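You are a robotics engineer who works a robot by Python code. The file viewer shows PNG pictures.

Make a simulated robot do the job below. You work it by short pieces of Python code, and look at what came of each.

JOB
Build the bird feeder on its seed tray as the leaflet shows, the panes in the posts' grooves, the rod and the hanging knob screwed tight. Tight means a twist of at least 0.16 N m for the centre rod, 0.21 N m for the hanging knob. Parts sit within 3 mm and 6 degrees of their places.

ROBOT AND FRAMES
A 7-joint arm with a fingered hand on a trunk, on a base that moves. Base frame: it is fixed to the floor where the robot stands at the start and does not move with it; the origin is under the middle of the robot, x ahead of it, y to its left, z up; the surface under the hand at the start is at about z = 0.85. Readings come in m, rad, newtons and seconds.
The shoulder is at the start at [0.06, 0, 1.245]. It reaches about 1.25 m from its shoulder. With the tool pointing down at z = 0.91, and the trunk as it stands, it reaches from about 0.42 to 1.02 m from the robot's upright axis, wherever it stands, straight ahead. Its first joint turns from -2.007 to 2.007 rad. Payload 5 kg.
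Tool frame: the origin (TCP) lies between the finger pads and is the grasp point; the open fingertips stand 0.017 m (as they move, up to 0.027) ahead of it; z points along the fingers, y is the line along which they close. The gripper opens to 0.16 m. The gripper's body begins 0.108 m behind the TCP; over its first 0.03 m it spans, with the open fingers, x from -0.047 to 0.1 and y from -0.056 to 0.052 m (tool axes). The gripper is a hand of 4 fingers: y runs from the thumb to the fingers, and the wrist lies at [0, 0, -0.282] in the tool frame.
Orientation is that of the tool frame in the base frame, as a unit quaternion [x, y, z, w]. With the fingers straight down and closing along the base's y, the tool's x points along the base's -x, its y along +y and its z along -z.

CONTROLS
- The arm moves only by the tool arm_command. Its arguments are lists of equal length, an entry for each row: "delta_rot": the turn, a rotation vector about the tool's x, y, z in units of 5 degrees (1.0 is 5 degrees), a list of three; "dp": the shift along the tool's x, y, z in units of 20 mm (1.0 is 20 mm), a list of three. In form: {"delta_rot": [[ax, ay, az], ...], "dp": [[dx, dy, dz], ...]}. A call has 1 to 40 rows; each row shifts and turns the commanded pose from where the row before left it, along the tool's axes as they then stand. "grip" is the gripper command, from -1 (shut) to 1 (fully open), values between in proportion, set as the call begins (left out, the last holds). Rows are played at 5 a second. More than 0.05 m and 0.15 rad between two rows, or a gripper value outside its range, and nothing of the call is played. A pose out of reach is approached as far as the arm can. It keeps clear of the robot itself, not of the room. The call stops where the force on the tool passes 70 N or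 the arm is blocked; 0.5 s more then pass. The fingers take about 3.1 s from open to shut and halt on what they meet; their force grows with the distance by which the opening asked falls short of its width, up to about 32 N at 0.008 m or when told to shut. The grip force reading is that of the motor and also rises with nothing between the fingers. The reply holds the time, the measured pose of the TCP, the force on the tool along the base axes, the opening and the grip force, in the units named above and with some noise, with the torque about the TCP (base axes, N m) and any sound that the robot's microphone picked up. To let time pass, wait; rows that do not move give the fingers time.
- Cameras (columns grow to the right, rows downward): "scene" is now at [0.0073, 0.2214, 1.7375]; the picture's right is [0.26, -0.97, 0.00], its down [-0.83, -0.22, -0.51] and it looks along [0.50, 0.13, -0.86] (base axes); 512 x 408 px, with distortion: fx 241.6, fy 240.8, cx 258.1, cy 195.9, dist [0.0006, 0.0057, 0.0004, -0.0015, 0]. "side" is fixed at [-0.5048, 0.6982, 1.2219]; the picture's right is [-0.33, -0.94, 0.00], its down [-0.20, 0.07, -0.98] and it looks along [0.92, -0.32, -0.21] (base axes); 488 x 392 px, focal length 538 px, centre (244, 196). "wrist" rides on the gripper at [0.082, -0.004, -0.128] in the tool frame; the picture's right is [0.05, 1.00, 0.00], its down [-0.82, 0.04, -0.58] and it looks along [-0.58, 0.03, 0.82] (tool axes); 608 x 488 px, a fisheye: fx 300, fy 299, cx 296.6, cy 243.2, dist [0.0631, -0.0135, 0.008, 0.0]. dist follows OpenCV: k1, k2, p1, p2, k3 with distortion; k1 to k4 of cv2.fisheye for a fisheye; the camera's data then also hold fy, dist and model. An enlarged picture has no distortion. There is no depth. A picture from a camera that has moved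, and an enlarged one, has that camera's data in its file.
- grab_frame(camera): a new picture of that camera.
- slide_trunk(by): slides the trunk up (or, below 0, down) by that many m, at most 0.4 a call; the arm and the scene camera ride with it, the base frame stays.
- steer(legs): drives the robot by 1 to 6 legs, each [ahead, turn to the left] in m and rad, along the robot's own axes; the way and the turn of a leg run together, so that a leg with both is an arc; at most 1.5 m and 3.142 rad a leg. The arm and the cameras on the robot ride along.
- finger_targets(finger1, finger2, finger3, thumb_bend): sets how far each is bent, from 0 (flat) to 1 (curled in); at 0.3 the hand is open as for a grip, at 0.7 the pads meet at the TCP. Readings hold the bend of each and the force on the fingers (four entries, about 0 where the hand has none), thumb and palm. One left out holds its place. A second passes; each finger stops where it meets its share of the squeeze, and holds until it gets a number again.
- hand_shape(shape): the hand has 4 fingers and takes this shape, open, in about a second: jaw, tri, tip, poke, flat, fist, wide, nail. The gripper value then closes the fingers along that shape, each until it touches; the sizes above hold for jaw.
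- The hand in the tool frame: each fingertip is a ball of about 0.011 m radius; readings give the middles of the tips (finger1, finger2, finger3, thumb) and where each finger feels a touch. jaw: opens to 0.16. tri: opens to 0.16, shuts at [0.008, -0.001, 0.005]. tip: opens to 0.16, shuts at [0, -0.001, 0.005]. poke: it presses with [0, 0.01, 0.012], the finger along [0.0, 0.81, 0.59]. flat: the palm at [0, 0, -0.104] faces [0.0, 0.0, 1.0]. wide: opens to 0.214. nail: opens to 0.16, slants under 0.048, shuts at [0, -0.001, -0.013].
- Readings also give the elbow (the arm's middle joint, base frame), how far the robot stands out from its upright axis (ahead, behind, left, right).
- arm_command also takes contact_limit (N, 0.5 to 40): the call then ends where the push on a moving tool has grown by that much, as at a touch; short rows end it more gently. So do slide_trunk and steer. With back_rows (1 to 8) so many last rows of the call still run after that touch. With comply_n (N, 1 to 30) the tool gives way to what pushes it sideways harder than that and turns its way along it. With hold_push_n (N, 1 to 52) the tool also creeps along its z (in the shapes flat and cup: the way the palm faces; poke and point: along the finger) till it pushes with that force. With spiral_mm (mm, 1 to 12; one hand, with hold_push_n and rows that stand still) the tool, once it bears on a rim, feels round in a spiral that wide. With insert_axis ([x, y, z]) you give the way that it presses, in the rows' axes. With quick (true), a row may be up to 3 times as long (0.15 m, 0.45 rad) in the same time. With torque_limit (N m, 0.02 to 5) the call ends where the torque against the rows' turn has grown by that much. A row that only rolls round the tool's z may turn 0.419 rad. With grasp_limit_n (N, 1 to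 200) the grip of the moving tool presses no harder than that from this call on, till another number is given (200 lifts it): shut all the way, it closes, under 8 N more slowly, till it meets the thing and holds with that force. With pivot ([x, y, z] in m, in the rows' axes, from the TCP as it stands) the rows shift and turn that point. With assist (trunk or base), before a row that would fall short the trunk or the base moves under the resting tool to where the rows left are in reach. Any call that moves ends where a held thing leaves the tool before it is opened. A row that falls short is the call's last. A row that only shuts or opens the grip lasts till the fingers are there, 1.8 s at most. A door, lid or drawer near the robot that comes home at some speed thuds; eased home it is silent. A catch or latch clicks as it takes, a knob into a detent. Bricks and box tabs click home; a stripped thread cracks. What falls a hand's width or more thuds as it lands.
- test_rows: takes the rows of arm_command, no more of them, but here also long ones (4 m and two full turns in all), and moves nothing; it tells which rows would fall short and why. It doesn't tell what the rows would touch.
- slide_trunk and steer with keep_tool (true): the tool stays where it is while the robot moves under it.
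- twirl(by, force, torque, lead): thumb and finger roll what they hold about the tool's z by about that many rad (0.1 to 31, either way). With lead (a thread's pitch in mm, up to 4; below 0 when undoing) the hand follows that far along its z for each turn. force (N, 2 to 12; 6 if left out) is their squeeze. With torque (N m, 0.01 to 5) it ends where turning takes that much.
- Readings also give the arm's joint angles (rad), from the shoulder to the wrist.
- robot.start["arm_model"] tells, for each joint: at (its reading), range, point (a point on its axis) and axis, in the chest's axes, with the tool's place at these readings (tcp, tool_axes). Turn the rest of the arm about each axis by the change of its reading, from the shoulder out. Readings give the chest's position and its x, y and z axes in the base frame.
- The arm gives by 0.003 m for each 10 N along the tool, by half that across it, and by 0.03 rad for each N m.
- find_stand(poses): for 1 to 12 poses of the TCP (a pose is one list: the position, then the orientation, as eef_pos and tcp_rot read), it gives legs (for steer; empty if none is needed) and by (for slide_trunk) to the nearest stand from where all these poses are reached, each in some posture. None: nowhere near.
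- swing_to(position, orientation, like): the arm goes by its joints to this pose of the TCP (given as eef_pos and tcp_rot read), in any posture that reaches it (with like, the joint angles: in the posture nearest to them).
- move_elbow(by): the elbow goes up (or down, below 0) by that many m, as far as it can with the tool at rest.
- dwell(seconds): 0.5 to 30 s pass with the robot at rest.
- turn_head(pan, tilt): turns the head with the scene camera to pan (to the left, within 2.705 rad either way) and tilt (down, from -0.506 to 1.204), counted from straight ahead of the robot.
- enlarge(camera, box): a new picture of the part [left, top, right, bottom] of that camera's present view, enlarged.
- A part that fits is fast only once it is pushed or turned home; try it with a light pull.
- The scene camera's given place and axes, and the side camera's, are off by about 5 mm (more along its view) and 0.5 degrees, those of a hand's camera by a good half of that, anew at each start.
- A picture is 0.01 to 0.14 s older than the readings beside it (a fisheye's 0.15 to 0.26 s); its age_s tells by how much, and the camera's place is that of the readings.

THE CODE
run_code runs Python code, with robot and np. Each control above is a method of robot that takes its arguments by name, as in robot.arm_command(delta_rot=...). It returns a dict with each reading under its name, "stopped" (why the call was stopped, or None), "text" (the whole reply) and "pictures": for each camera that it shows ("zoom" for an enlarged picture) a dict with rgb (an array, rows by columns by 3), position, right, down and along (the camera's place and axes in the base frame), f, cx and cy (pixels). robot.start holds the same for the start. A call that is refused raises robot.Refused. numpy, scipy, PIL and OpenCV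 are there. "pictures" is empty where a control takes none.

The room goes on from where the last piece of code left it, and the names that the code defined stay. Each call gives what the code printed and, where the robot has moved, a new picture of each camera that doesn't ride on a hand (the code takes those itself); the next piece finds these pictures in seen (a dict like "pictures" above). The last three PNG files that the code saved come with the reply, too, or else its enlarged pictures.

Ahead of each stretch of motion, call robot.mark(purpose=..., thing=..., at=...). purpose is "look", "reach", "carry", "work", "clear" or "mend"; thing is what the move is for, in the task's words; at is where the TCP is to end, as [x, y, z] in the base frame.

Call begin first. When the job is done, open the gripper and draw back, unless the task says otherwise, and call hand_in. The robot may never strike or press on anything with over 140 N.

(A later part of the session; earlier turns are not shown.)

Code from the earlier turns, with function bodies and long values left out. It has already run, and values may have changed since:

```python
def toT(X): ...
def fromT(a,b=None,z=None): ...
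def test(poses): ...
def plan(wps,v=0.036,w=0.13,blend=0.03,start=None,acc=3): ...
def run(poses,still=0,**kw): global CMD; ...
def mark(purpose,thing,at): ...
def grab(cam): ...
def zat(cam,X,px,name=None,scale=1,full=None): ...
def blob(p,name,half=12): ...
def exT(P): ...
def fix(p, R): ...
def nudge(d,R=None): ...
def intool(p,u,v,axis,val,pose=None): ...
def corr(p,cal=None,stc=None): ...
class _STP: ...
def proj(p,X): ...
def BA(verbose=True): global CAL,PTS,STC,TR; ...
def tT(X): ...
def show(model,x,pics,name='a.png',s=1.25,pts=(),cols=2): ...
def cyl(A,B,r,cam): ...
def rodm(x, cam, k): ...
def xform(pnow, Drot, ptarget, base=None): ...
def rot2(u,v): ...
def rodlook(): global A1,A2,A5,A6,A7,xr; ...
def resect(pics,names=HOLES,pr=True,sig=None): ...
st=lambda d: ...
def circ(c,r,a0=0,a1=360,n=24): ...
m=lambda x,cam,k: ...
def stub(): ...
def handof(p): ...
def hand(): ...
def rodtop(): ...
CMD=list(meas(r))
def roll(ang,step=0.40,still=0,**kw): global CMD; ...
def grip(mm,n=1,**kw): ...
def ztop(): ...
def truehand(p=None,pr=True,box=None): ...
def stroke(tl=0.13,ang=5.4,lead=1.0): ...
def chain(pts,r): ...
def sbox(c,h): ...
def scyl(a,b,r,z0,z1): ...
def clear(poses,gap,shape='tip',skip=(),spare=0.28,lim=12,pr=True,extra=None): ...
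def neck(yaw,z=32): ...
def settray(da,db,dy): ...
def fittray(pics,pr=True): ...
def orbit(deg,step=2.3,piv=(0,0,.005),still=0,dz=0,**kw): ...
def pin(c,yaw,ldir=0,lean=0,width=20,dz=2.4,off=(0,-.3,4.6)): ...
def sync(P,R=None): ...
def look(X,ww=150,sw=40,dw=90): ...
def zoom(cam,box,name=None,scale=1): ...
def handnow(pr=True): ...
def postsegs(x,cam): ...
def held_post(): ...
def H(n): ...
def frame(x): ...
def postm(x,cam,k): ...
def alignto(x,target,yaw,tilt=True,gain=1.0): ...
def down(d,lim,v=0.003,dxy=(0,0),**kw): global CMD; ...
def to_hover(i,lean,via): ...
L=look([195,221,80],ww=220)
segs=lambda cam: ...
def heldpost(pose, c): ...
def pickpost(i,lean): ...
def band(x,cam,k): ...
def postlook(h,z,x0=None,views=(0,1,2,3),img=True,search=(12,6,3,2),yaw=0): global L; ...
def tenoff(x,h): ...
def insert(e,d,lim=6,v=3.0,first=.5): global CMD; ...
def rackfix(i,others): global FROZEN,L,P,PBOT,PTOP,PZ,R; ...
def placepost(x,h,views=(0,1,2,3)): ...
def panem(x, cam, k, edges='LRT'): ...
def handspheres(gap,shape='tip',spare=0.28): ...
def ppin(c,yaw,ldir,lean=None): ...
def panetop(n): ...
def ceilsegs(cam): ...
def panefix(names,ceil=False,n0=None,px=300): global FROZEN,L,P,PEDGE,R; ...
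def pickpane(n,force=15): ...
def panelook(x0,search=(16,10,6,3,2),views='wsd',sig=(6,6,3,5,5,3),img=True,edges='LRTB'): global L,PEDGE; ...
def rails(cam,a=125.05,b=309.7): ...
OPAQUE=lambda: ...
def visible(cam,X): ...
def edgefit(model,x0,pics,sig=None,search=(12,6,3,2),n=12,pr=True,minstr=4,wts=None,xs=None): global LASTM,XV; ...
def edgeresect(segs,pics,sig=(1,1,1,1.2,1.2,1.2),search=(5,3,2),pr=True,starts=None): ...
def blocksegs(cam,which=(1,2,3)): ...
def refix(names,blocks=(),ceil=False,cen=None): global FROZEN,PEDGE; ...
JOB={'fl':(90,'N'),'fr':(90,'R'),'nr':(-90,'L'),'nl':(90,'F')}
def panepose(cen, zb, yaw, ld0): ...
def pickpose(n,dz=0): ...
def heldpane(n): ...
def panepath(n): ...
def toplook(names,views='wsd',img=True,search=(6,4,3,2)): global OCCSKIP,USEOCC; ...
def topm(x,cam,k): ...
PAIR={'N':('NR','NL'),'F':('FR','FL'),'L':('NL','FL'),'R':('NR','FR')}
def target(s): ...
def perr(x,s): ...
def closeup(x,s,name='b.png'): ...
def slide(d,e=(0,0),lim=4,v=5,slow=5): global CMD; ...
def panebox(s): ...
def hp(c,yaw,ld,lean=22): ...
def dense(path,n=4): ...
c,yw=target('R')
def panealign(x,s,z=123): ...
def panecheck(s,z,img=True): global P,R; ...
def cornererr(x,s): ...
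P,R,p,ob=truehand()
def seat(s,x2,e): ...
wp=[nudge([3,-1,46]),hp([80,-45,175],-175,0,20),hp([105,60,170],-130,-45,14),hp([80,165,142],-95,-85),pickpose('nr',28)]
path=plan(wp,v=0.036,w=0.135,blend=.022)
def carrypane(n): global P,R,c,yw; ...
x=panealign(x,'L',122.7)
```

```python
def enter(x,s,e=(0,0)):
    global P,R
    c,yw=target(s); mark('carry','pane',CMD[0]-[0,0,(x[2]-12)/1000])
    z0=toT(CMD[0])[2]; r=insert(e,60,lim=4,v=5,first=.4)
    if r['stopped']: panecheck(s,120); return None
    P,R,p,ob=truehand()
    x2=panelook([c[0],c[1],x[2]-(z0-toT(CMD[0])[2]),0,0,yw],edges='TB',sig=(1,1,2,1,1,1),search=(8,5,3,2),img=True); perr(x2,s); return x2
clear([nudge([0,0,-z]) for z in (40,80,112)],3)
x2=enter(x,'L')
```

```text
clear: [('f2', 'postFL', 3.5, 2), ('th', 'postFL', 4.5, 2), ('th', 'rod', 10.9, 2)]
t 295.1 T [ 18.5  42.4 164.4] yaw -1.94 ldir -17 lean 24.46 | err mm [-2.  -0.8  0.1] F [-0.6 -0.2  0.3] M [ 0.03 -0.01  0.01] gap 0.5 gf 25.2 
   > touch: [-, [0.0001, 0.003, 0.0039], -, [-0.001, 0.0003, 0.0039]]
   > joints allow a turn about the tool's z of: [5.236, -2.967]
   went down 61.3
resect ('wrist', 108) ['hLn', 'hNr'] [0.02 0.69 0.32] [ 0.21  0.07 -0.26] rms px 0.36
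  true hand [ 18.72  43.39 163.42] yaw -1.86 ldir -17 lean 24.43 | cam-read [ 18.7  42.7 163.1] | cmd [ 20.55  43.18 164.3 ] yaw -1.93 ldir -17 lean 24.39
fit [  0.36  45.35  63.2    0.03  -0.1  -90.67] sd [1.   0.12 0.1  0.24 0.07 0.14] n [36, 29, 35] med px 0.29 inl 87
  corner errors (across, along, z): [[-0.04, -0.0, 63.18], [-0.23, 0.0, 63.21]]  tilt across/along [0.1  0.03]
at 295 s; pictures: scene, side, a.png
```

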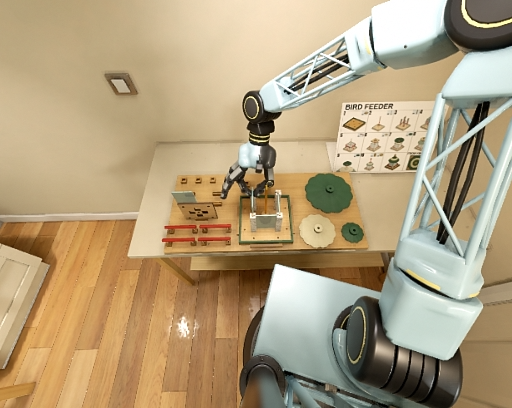

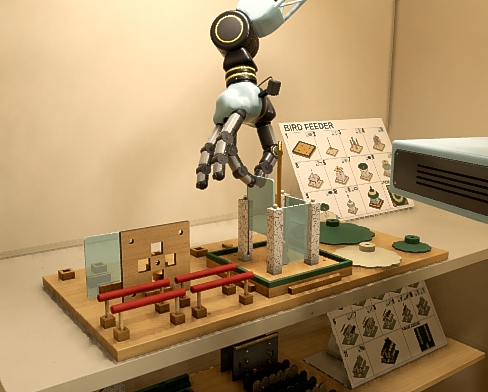

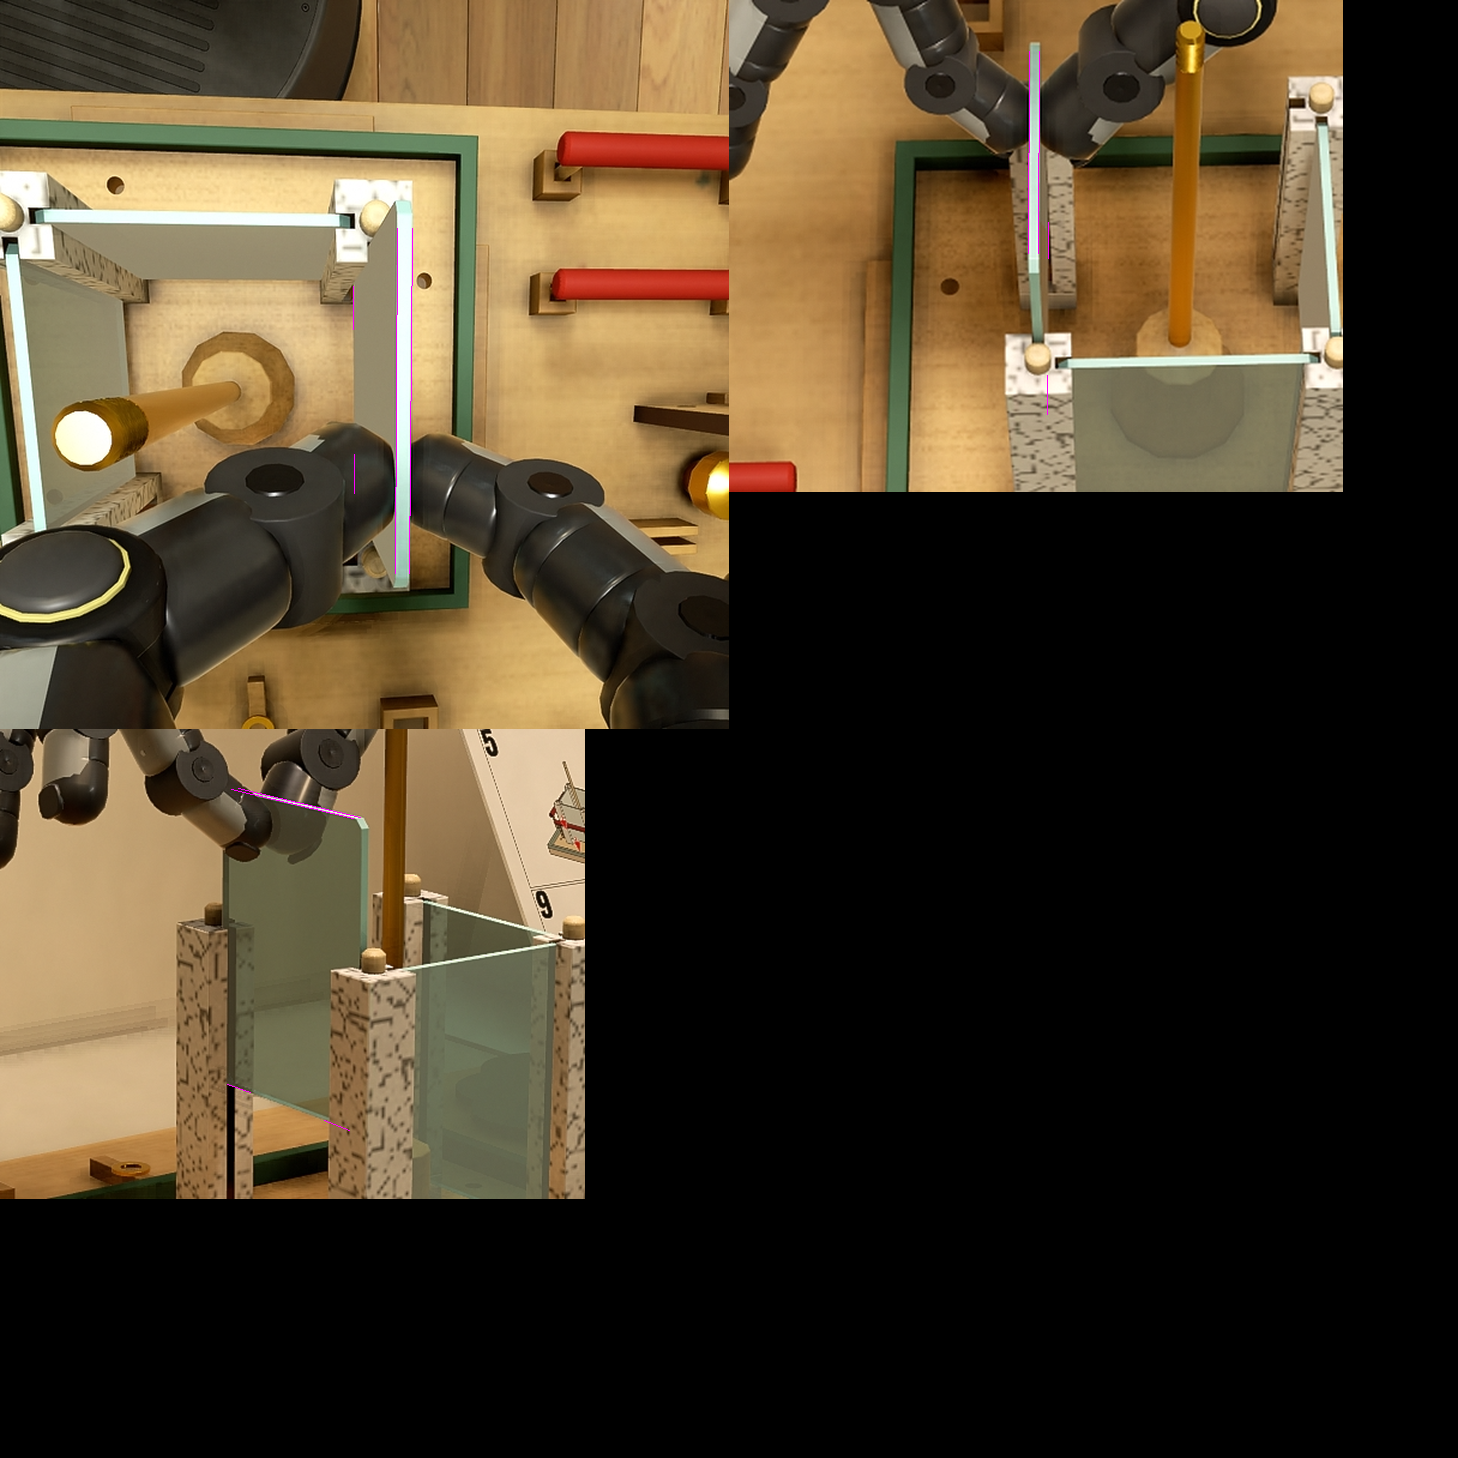

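```python
print(toT(corr(grab('wrist'))['position']))
x=seat('L',x2,(0.2,0.1)); panebox('L')
wp=[nudge([2,2,46]),hp([45,110,178],-10,5,20),hp([65,250,165],-60,55,18),hp([75,330,142],-86,88),pickpose('nl',28)]
path=plan(wp,v=0.036,w=0.135,blend=.022); print(len(path)); o=clear(dense(path),14); t=test(path); print(t)
```

```text
[ -7.2757  23.5158 313.7562]
t 298.4 T [ 17.7  43.  112.2] yaw -1.94 ldir -17 lean 24.46 | err mm [0. 0. 0.] F [-1.1 -0.4  2. ] M [-0.02  0.01  0.01] gap 0.6 gf 25.1 STOP: stopped in row 13: the force on the tool changed by as much as was asked; the commanded pose now lies on the row's line, as far along as the tool got
   > touch: [-, [0.0008, 0.0034, 0.0035], -, [-0.0002, -0.0002, 0.0042]]
   > joints allow a turn about the tool's z of: [5.061, -2.967]
   > stopped in row 13: the force on the tool changed by as much as was asked; the commanded pose now lies on the row's line, as far along as the tool got
   went down 52.2
fit [  0.36  45.82  11.63   0.59   0.08 -90.54] sd [0.5  0.14 0.12 0.28 0.09 0.2 ] n [36, 32] med px 0.11 inl 59
  corner errors (across, along, z): [[-0.59, -0.0, 11.26], [-0.6, 0.0, 12.01]]  tilt across/along [-0.09  0.59]
18
clear: [('f2', 'paneL', 4.2, 0), ('f2', 'postFL', 5.7, 3), ('th', 'postFL', 6.1, 5), ('th', 'paneL', 6.3, 3), ('th', 'rod', 9.2, 0)]
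every row is in reach
fingertips at the last pose, as now bent (base frame): [[0.462, 0.707, 0.993], [0.391, 0.654, 0.995], [0.478, 0.654, 1.015], [0.372, 0.648, 0.995]]
at 298 s; pictures: scene, side, a.png
```

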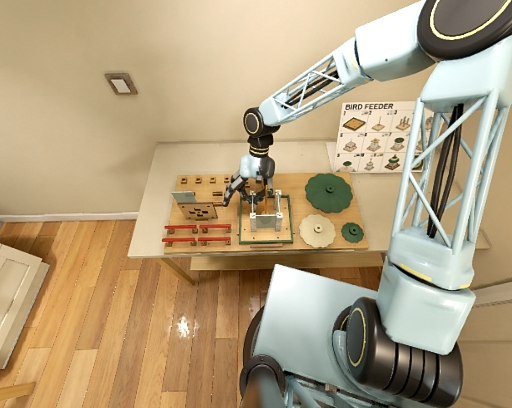

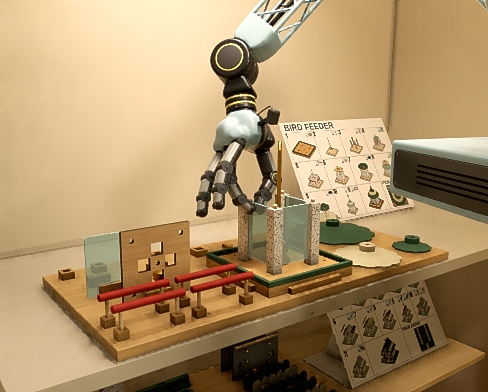

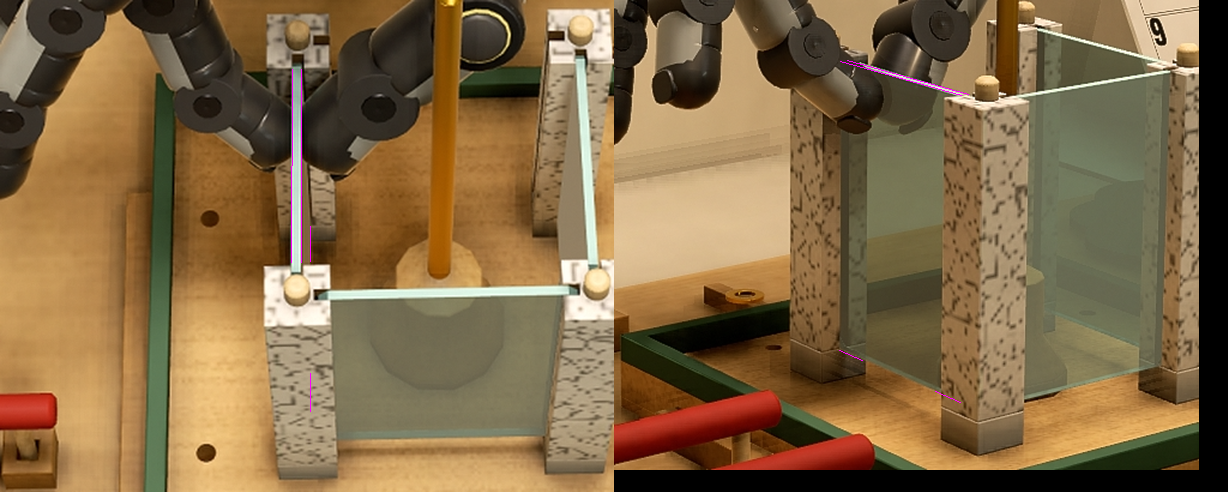

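```python
mark('clear','pane',wp[0][0]); r=grip(14)
mark('reach','pane',pickpose('nl')[0]); r=run(path,still=4)
panefix(['nl'],ceil=True)
```

```text
t 299.9 T [ 17.7  43.1 111.9] yaw -1.94 ldir -17 lean 24.46 | err mm [-2.7 -0.  -0.8] F [ 0.4  0.7 -0.2] M [-0.   -0.01 -0.01] gap 13.8 gf 0.0 
   > mean force: [-0.09, 0.03, 0.83]
   > joints allow a turn about the tool's z of: [5.061, -2.967]
t 304.5 T [ 71.9 330.3 111.7] yaw -89.10 ldir 106 lean 22.90 | err mm [-2.9  0.8 -0.2] F [ 0.2  0.6 -0.5] M [0.03 0.   0.02] gap 13.7 gf 0.1 
   > mean force: [0.14, -0.29, -0.08]
   > joints allow a turn about the tool's z of: [2.443, -4.538]
fit [ 2.02  1.48 -1.92 -0.04  2.2   0.17] sd [0.15 0.74 0.48 1.19 1.12 1.04] n [107] med px 0.33 inl 78
  true hand [ 74.16 329.94 111.44] yaw -88.88 ldir 106 lean 22.88 | cam-read [ 72.13 328.46 113.37] | cmd [ 74.79 329.49 111.96] yaw -88.84 ldir 106 lean 22.75
at 305 s; pictures: scene, side, a.png
```

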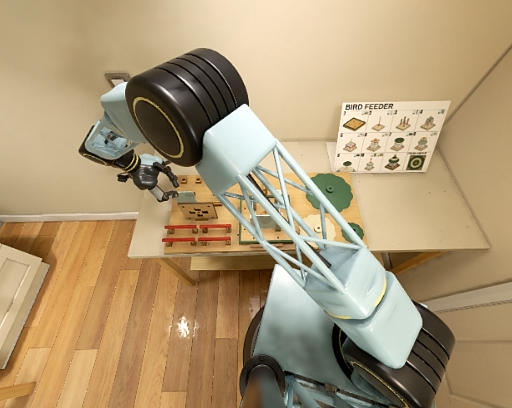

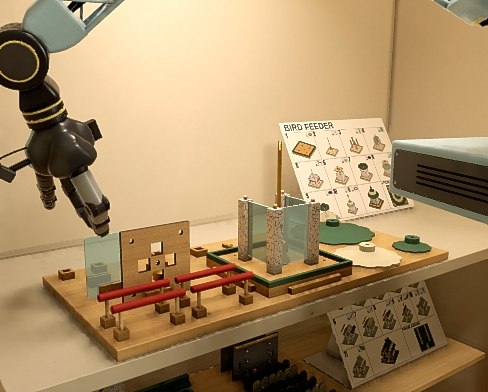

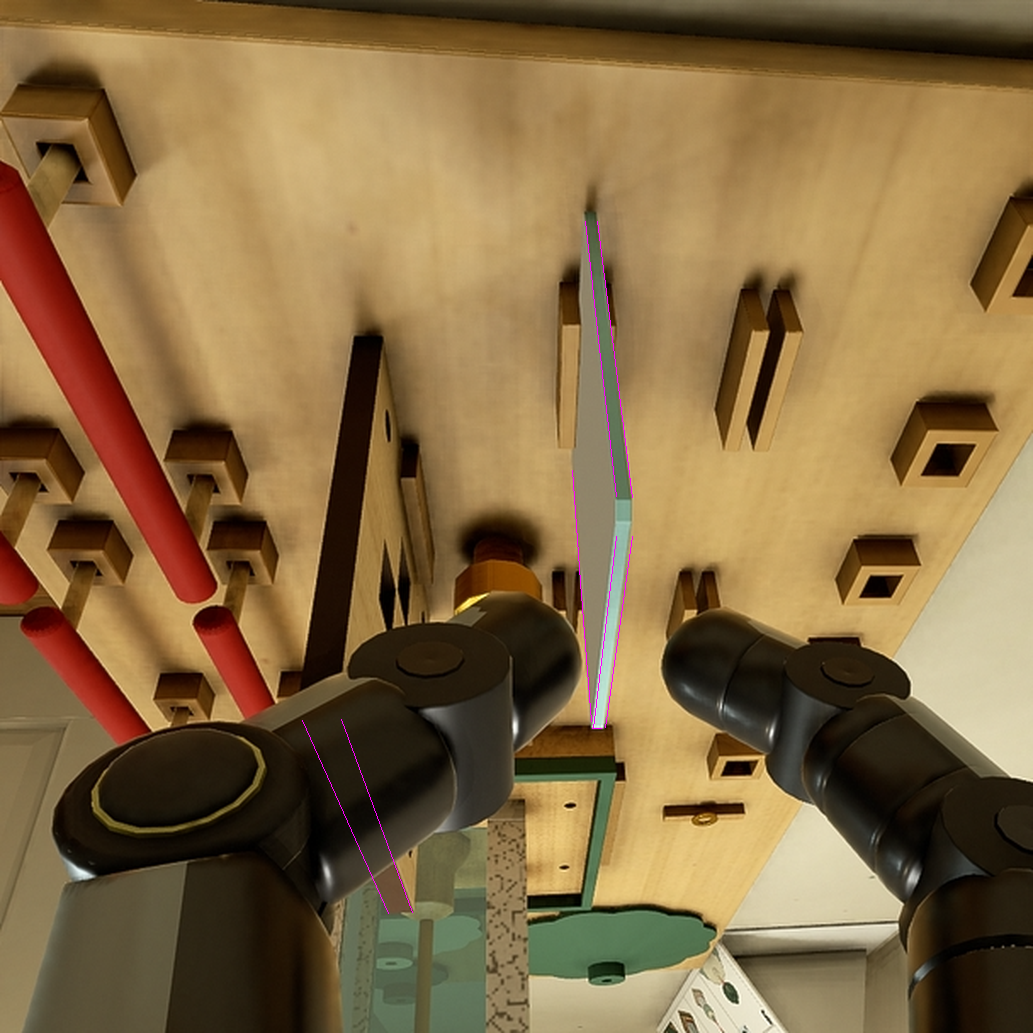

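```python
KN3=L[0]; KN4=zat('wrist',fromT(46.5,223.6,0),70)
x=carrypane('nl')
```

```text
t 306.1 T [ 74.1 330.   83.5] yaw -88.87 ldir 106 lean 22.52 | err mm [-0.7  0.5 -0.4] F [-0.5  1.2  0.9] M [-0.04  0.02  0.  ] gap 13.7 gf 0.0 
   > joints allow a turn about the tool's z of: [2.443, -4.538]
t 307.2 T [ 74.2 329.5  83.6] yaw -88.87 ldir 106 lean 22.52 | err mm [-0.6  0.  -0.3] F [-0.2  0.3 -0.8] M [-0.05  0.02  0.  ] gap 0.2 gf 24.7 
   > mean force: [-0.05, -0.06, 0.27]
   > touch: [-, [0.0003, 0.0018, 0.0049], -, [-0.0001, -0.0008, 0.0053]]
   > joints allow a turn about the tool's z of: [2.443, -4.538]
clear: [('held', 'board', 2.7, 0), ('held', 'postFL', 10.8, 63), ('held', 'postFR', 10.8, 63)]
16 every row is in reach
fingertips at the last pose, as now bent (base frame): [[0.541, 0.412, 1.134], [0.449, 0.347, 1.122], [0.558, 0.36, 1.158], [0.431, 0.341, 1.122]]
t 311.3 T [ 42.5  18.8 240.4] yaw -88.87 ldir 106 lean 22.52 | err mm [-2.2 -0.9  0.2] F [ 0.2  0.6 -0.1] M [0.   0.01 0.  ] gap 0.2 gf 25.0 
   > mean force: [0.25, -0.08, -0.4]
   > touch: [-, [-0.001, 0.0024, 0.0045], -, [0.0006, -0.0014, 0.0059]]
   > joints allow a turn about the tool's z of: [2.269, -4.538]
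resect ('wrist', 114) ['hFl', 'hFr', 'hLn', 'hNl'] [-0.23 -0.11 -0.1 ] [-0.05  0.11 -0.21] rms px 0.14
  true hand [ 42.6   18.84 239.53] yaw -88.91 ldir 106 lean 22.57 | cam-read [ 42.82  18.96 239.63] | cmd [ 44.72  19.72 240.26] yaw -88.84 ldir 106 lean 22.75
fit [ 44.67 -44.89  -1.02] sd [0.05 0.05 0.27] n [46, 83, 28] med px 0.60 inl 80
fit [45.07 45.1  -0.39] sd [0.03 0.04 0.21] n [61, 72, 32] med px 0.79 inl 66
[44.8711  0.105 ] -0.2541131404342991
fit [ 42.1    1.86 139.08   0.78  -0.41  -0.34] sd [0.07 0.14 0.11 0.05 0.12 0.07] n [101, 47, 78] med px 0.24 inl 176
  corner errors (across, along, z): [[-2.72, 1.74, 139.34], [-2.83, 1.75, 138.82]]  tilt across/along [ 0.78 -0.41]
at 311 s; pictures: scene, side, b.png, a.png
```

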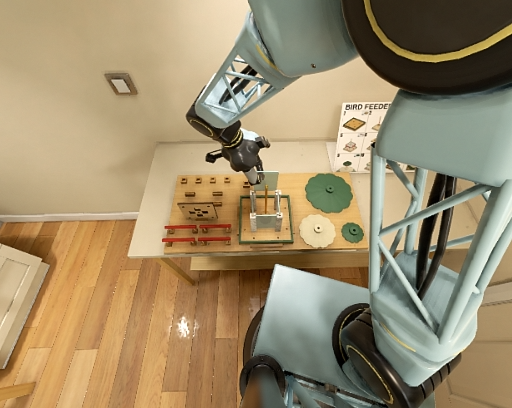

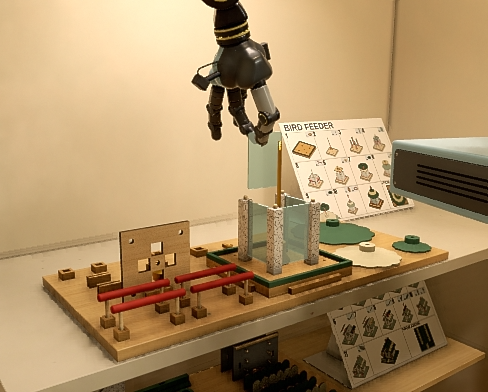

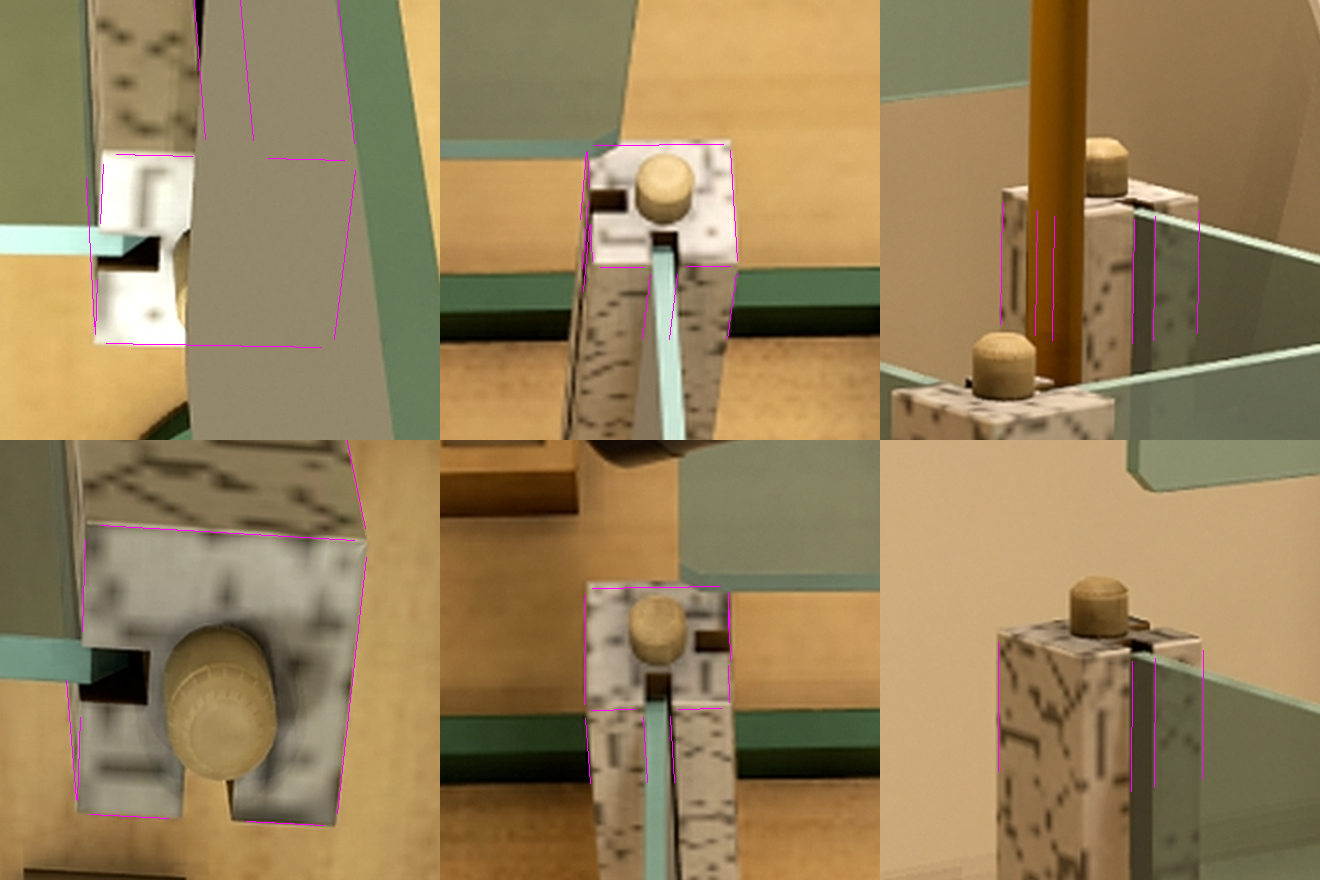

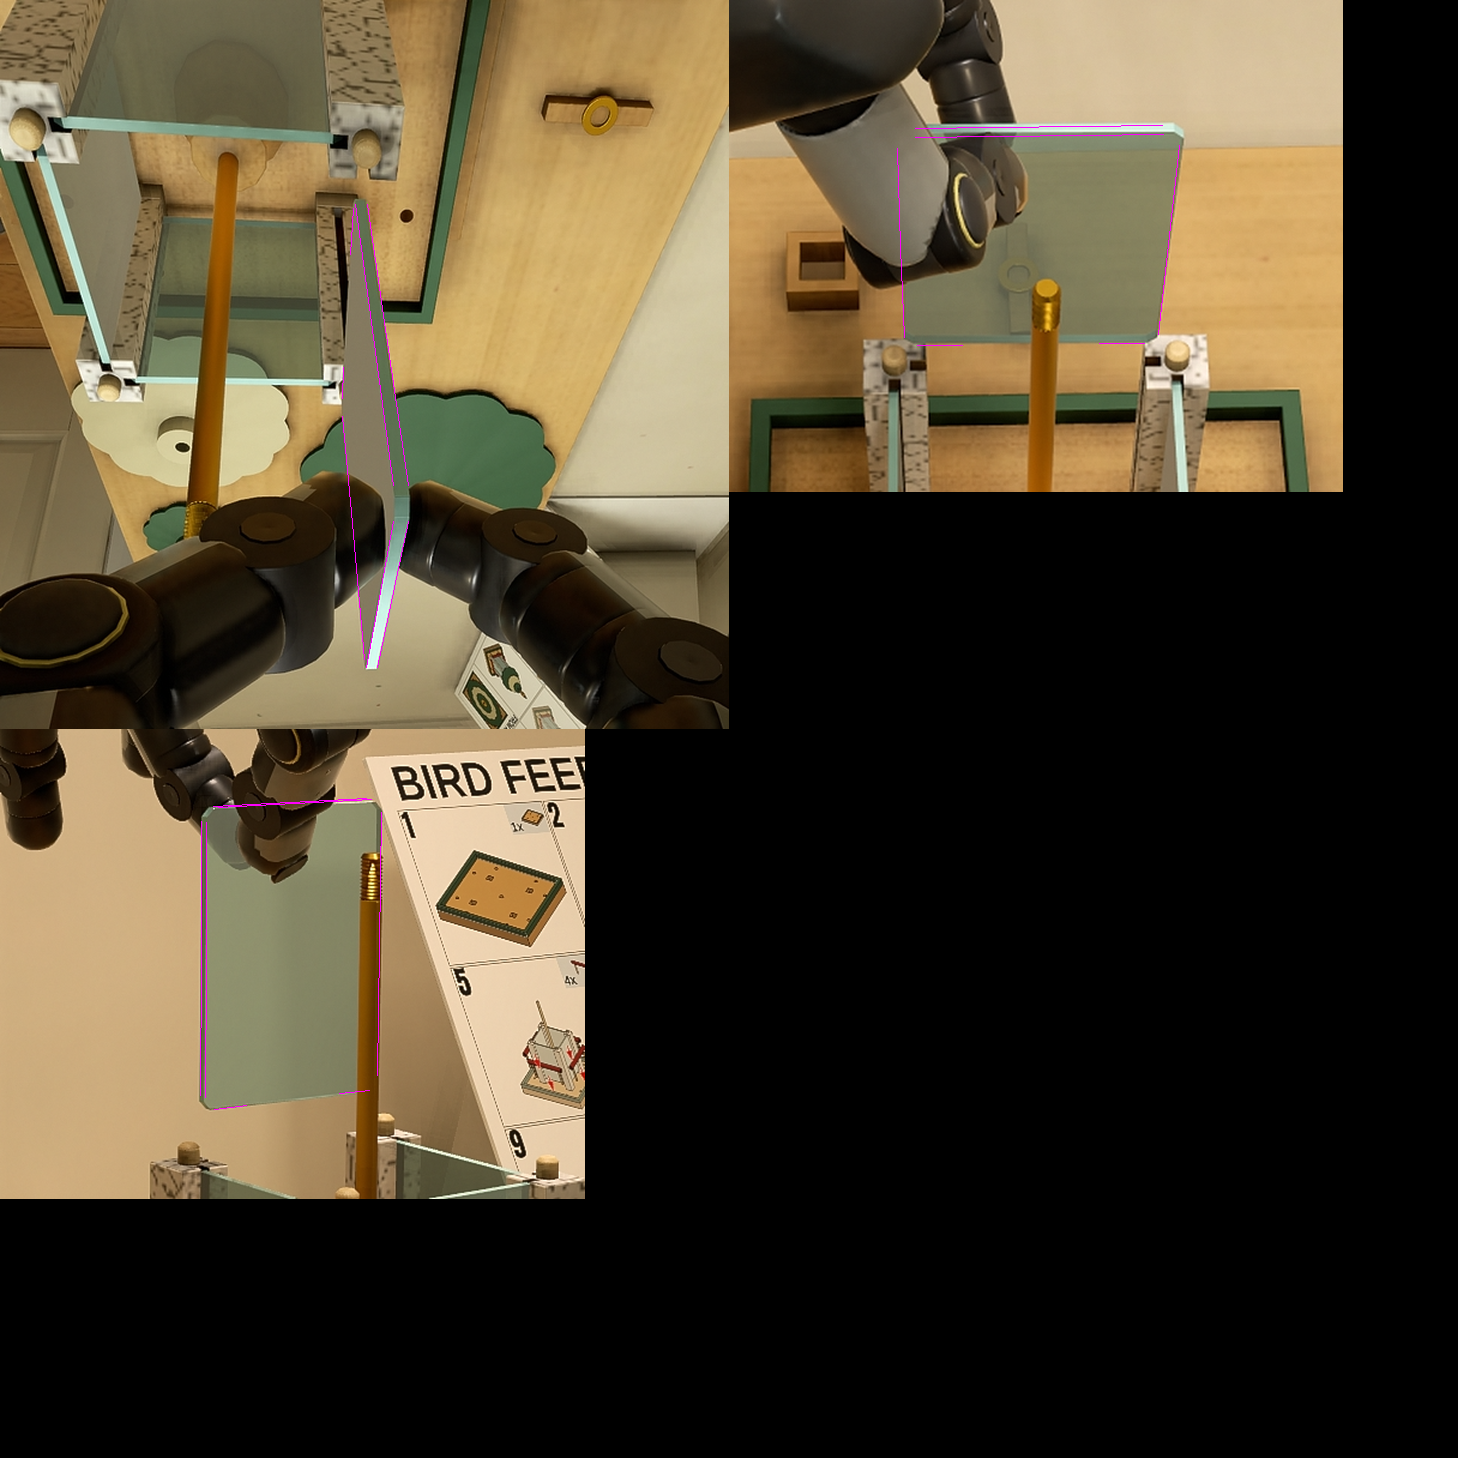

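```python
WSH=zat('wrist',fromT(165,0,-9),60)
x=panealign(x,'F',123)
toplook(['FR','FL'],views='w',img=False); perr(x,'F')
xw=panelook(x,views='w',edges='LRTB',sig=(2,.2,.2,1,.1,.5),search=(4,3,2),img=False); perr(xw,'F')
```

```text
t 313.0 T [ 43.7  16.7 222.6] yaw -89.00 ldir 106 lean 23.08 | err mm [-2.4 -2.  -1.5] F [ 0.2 -0.2 -0.6] M [ 0.03 -0.05 -0.02] gap 0.2 gf 24.8 
   > mean force: [-0.14, -0.1, -0.45]
   > touch: [-, [0.0007, 0.0016, 0.0059], -, [0.0002, -0.0013, 0.0052]]
   > joints allow a turn about the tool's z of: [2.618, -4.538]
resect ('wrist', 115) ['hFl', 'hFr', 'hLn', 'hNl'] [-0.68 -0.59 -0.53] [-0.2   0.44  0.33] rms px 0.26
  true hand [ 43.99  17.12 223.9 ] yaw -89.06 ldir 107 lean 23.09 | cam-read [ 44.67  17.7  224.43] | cmd [ 46.09  18.69 224.08] yaw -88.89 ldir 107 lean 23.37
fit [ 44.14  -0.19 123.68   0.44  -0.44  -0.49] sd [0.07 0.15 0.15 0.05 0.16 0.07] n [104, 73, 83] med px 0.30 inl 198
  corner errors (across, along, z): [[-0.57, -0.3, 123.97], [-0.89, -0.3, 123.4]]  tilt across/along [ 0.44 -0.44]
fit [ 44.66 -44.98  -0.9 ] sd [0.04 0.07 0.24] n [39] med px 0.19 inl 33
Traceback (most recent call last):
  File "code112", line 3, in <module>
    toplook(['FR','FL'],views='w',img=False); perr(x,'F')
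    ~~~~~~~^^^^^^^^^^^^^^^^^^^^^^^^^^^^^^^^^
  File "code91", line 26, in toplook
    x=edgefit(topm,PT0[n],Lp,sig=(1.5,1.5,1.5),search=search,n=8); OCCSKIP=o; PT0[n]=x
  File "code79", line 42, in edgefit
    s=least_squares(res,x,loss='cauchy',f_scale=max(.7,L/6),max_nfev=25); x=s.x
  File "code79", line 39, in res
    r=[((pts(x,k)[0]-m[1])*m[2]).sum(1)[m[0]]*(1 if wts is None else wts[k]) for k,m in enumerate(M)]
         ~~~~~~~~~~~^~~~~
ValueError: operands could not be broadcast together with shapes (80,2) (64,2)
at 313 s; pictures: scene, side, b.png
```

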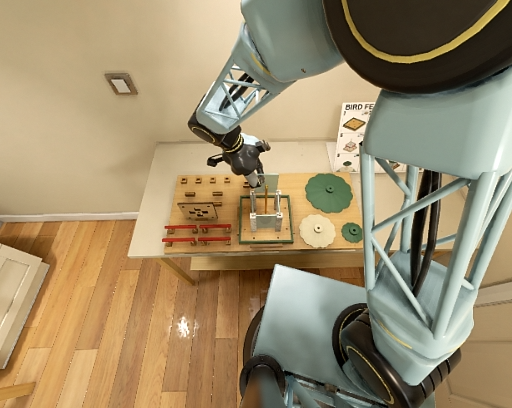

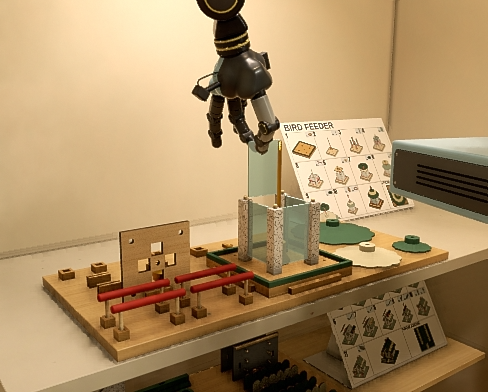

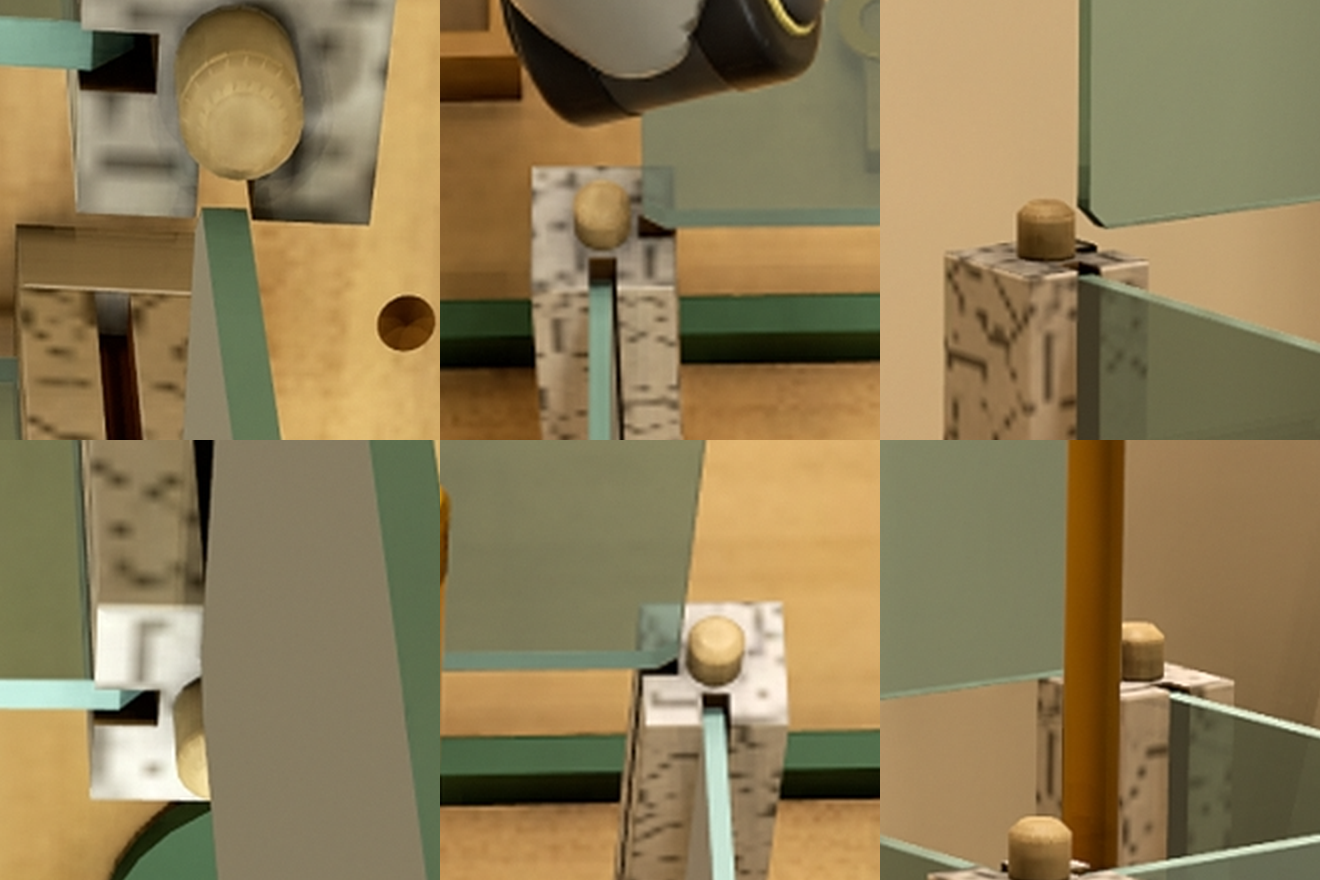

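```python
OCCSKIP=[]
r=run([nudge([0.45,0.2,-1.2]),nudge([0.7,0.3,-2.5])],still=3)
x=panecheck('F',121)
```

```text
t 314.1 T [ 44.9  17.9 221. ] yaw -89.00 ldir 106 lean 23.08 | err mm [-1.8 -1.1 -0.6] F [-0.5 -0.2 -0.1] M [ 0.01 -0.01  0.01] gap 0.2 gf 25.0 
   > mean force: [0.25, -0.44, -0.49]
   > touch: [-, [-0.0006, 0.0019, 0.0049], -, [-0.0003, -0.001, 0.0053]]
   > joints allow a turn about the tool's z of: [2.618, -4.538]
resect ('wrist', 116) ['hFl', 'hFr', 'hLn', 'hNl'] [-1.23  0.69 -0.7 ] [ 0.33  0.4  -0.15] rms px 0.22
  true hand [ 45.38  18.03 220.92] yaw -88.97 ldir 107 lean 23.19 | cam-read [ 46.62  17.34 221.63] | cmd [ 46.79  18.99 221.58] yaw -88.89 ldir 107 lean 23.37
fit [ 45.64   0.37 120.18   0.42  -0.32  -0.34] sd [0.06 0.18 0.19 0.05 0.15 0.07] n [103, 43, 71] med px 0.18 inl 171
  corner errors (across, along, z): [[0.82, 0.31, 120.38], [0.72, 0.31, 119.97]]  tilt across/along [ 0.42 -0.32]
at 314 s; pictures: scene, side, b.png
```

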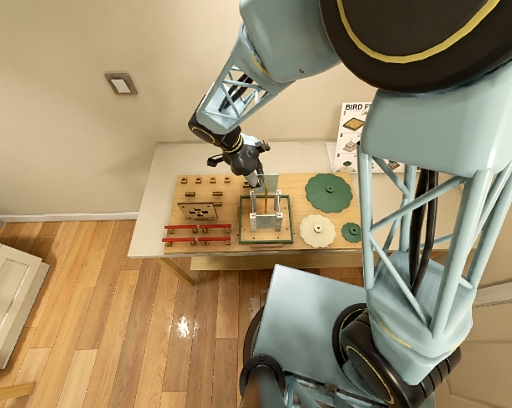

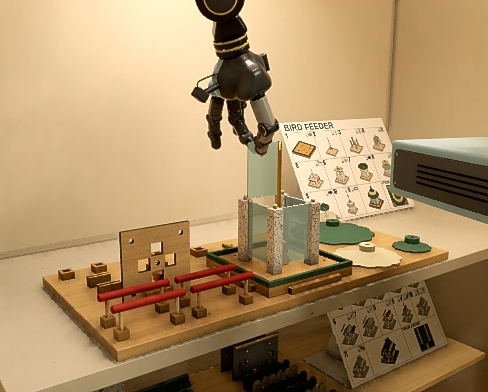

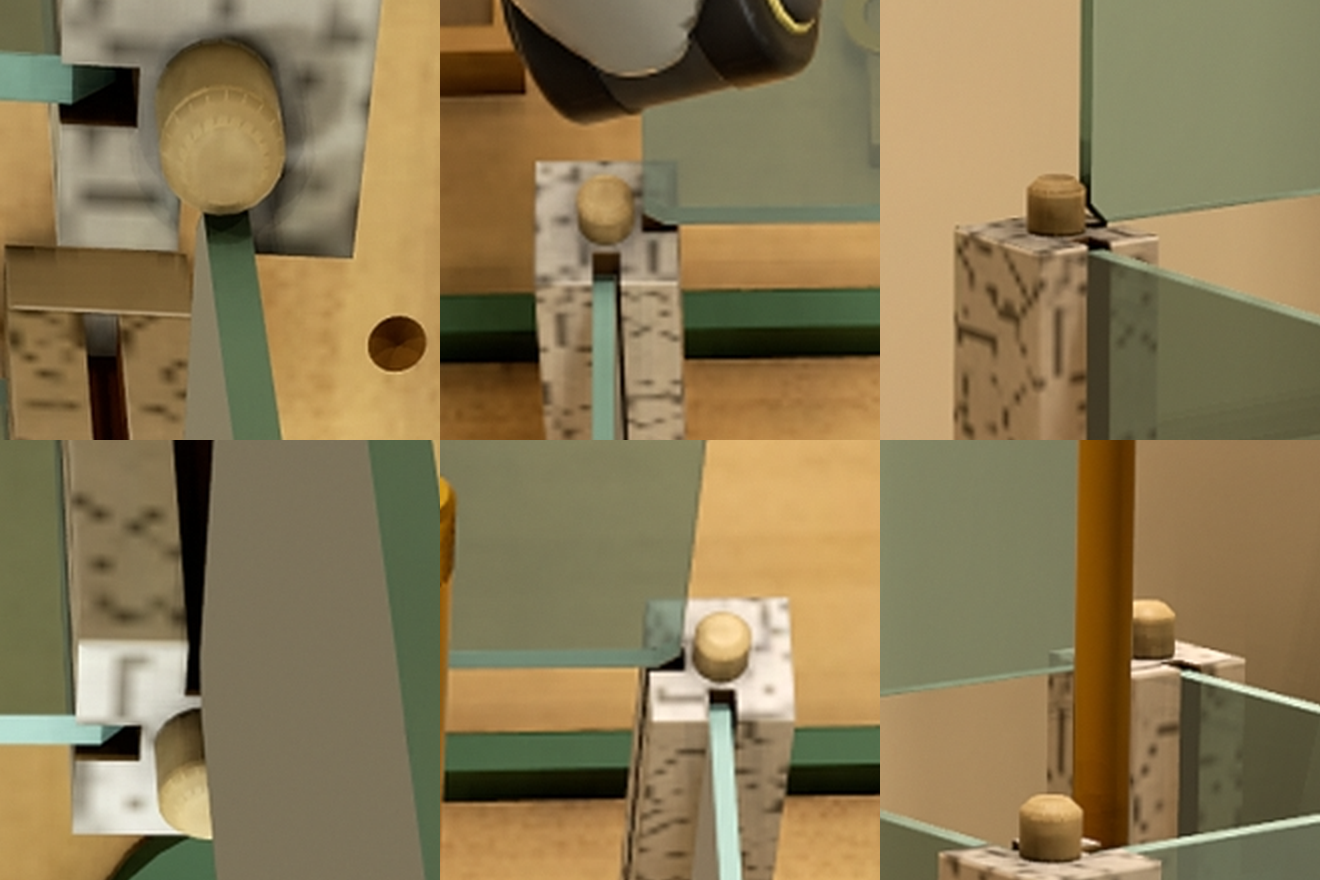

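```python
r=run([nudge([-0.55,-0.1,0.2])],still=3)
x=panecheck('F',120.4)
e=cornererr(x,'F')
if abs(e[:,0]).max()<0.36 and abs(e[:,1]).max()<0.8: x2=enter(x,'F')
```

```text
t 315.0 T [ 44.2  17.5 221.3] yaw -89.00 ldir 106 lean 23.08 | err mm [-2.  -1.4 -0.5] F [ 0.3  0.1 -0.9] M [0.   0.01 0.  ] gap 0.2 gf 25.6 
   > mean force: [-0.2, 0.05, -0.41]
   > touch: [-, [0.0003, 0.0017, 0.0052], -, [0.0004, -0.0011, 0.0052]]
   > joints allow a turn about the tool's z of: [2.618, -4.538]
resect ('wrist', 117) ['hFl', 'hFr', 'hLn', 'hNl'] [-0.38 -0.24 -0.16] [-0.07  0.33  0.42] rms px 0.17
  true hand [ 44.78  17.4  221.27] yaw -89.07 ldir 106 lean 23.12 | cam-read [ 45.16  17.64 221.43] | cmd [ 46.24  18.89 221.78] yaw -88.89 ldir 107 lean 23.37
fit [ 44.94  -0.18 121.07   0.4   -0.19  -0.45] sd [0.07 0.18 0.18 0.05 0.15 0.07] n [101, 51, 68] med px 0.19 inl 163
  corner errors (across, along, z): [[0.2, -0.24, 121.19], [-0.05, -0.24, 120.95]]  tilt across/along [ 0.4  -0.19]
t 318.7 T [ 44.6  17.7 159.5] yaw -89.17 ldir 106 lean 23.09 | err mm [-1.7 -1.2 -2.3] F [ 0.5 -0.  -0.6] M [ 0.01 -0.02 -0.01] gap 0.2 gf 25.2 
   > touch: [-, [0.0003, 0.0023, 0.0054], -, [-0.0004, -0.0011, 0.005]]
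   > joints allow a turn about the tool's z of: [2.793, -4.538]
   went down 61.8
resect ('wrist', 118) ['hFl', 'hLn', 'hNl'] [-0.8   1.15 -0.18] [ 0.32  0.17 -0.29] rms px 0.12
  true hand [ 45.4   18.35 161.75] yaw -89.00 ldir 106 lean 23.23 | cam-read [ 46.21  17.2  161.93] | cmd [ 46.24  18.89 161.78] yaw -88.89 ldir 107 lean 23.37
fit [45.27  0.06 60.74  0.71 -0.58 -0.36] sd [0.12 1.   0.19 0.06 0.4  0.21] n [35, 42, 8] med px 0.19 inl 80
  corner errors (across, along, z): [[0.47, -0.0, 61.11], [0.33, 0.0, 60.36]]  tilt across/along [ 0.71 -0.58]
at 319 s; pictures: scene, side, b.png, a.png
```

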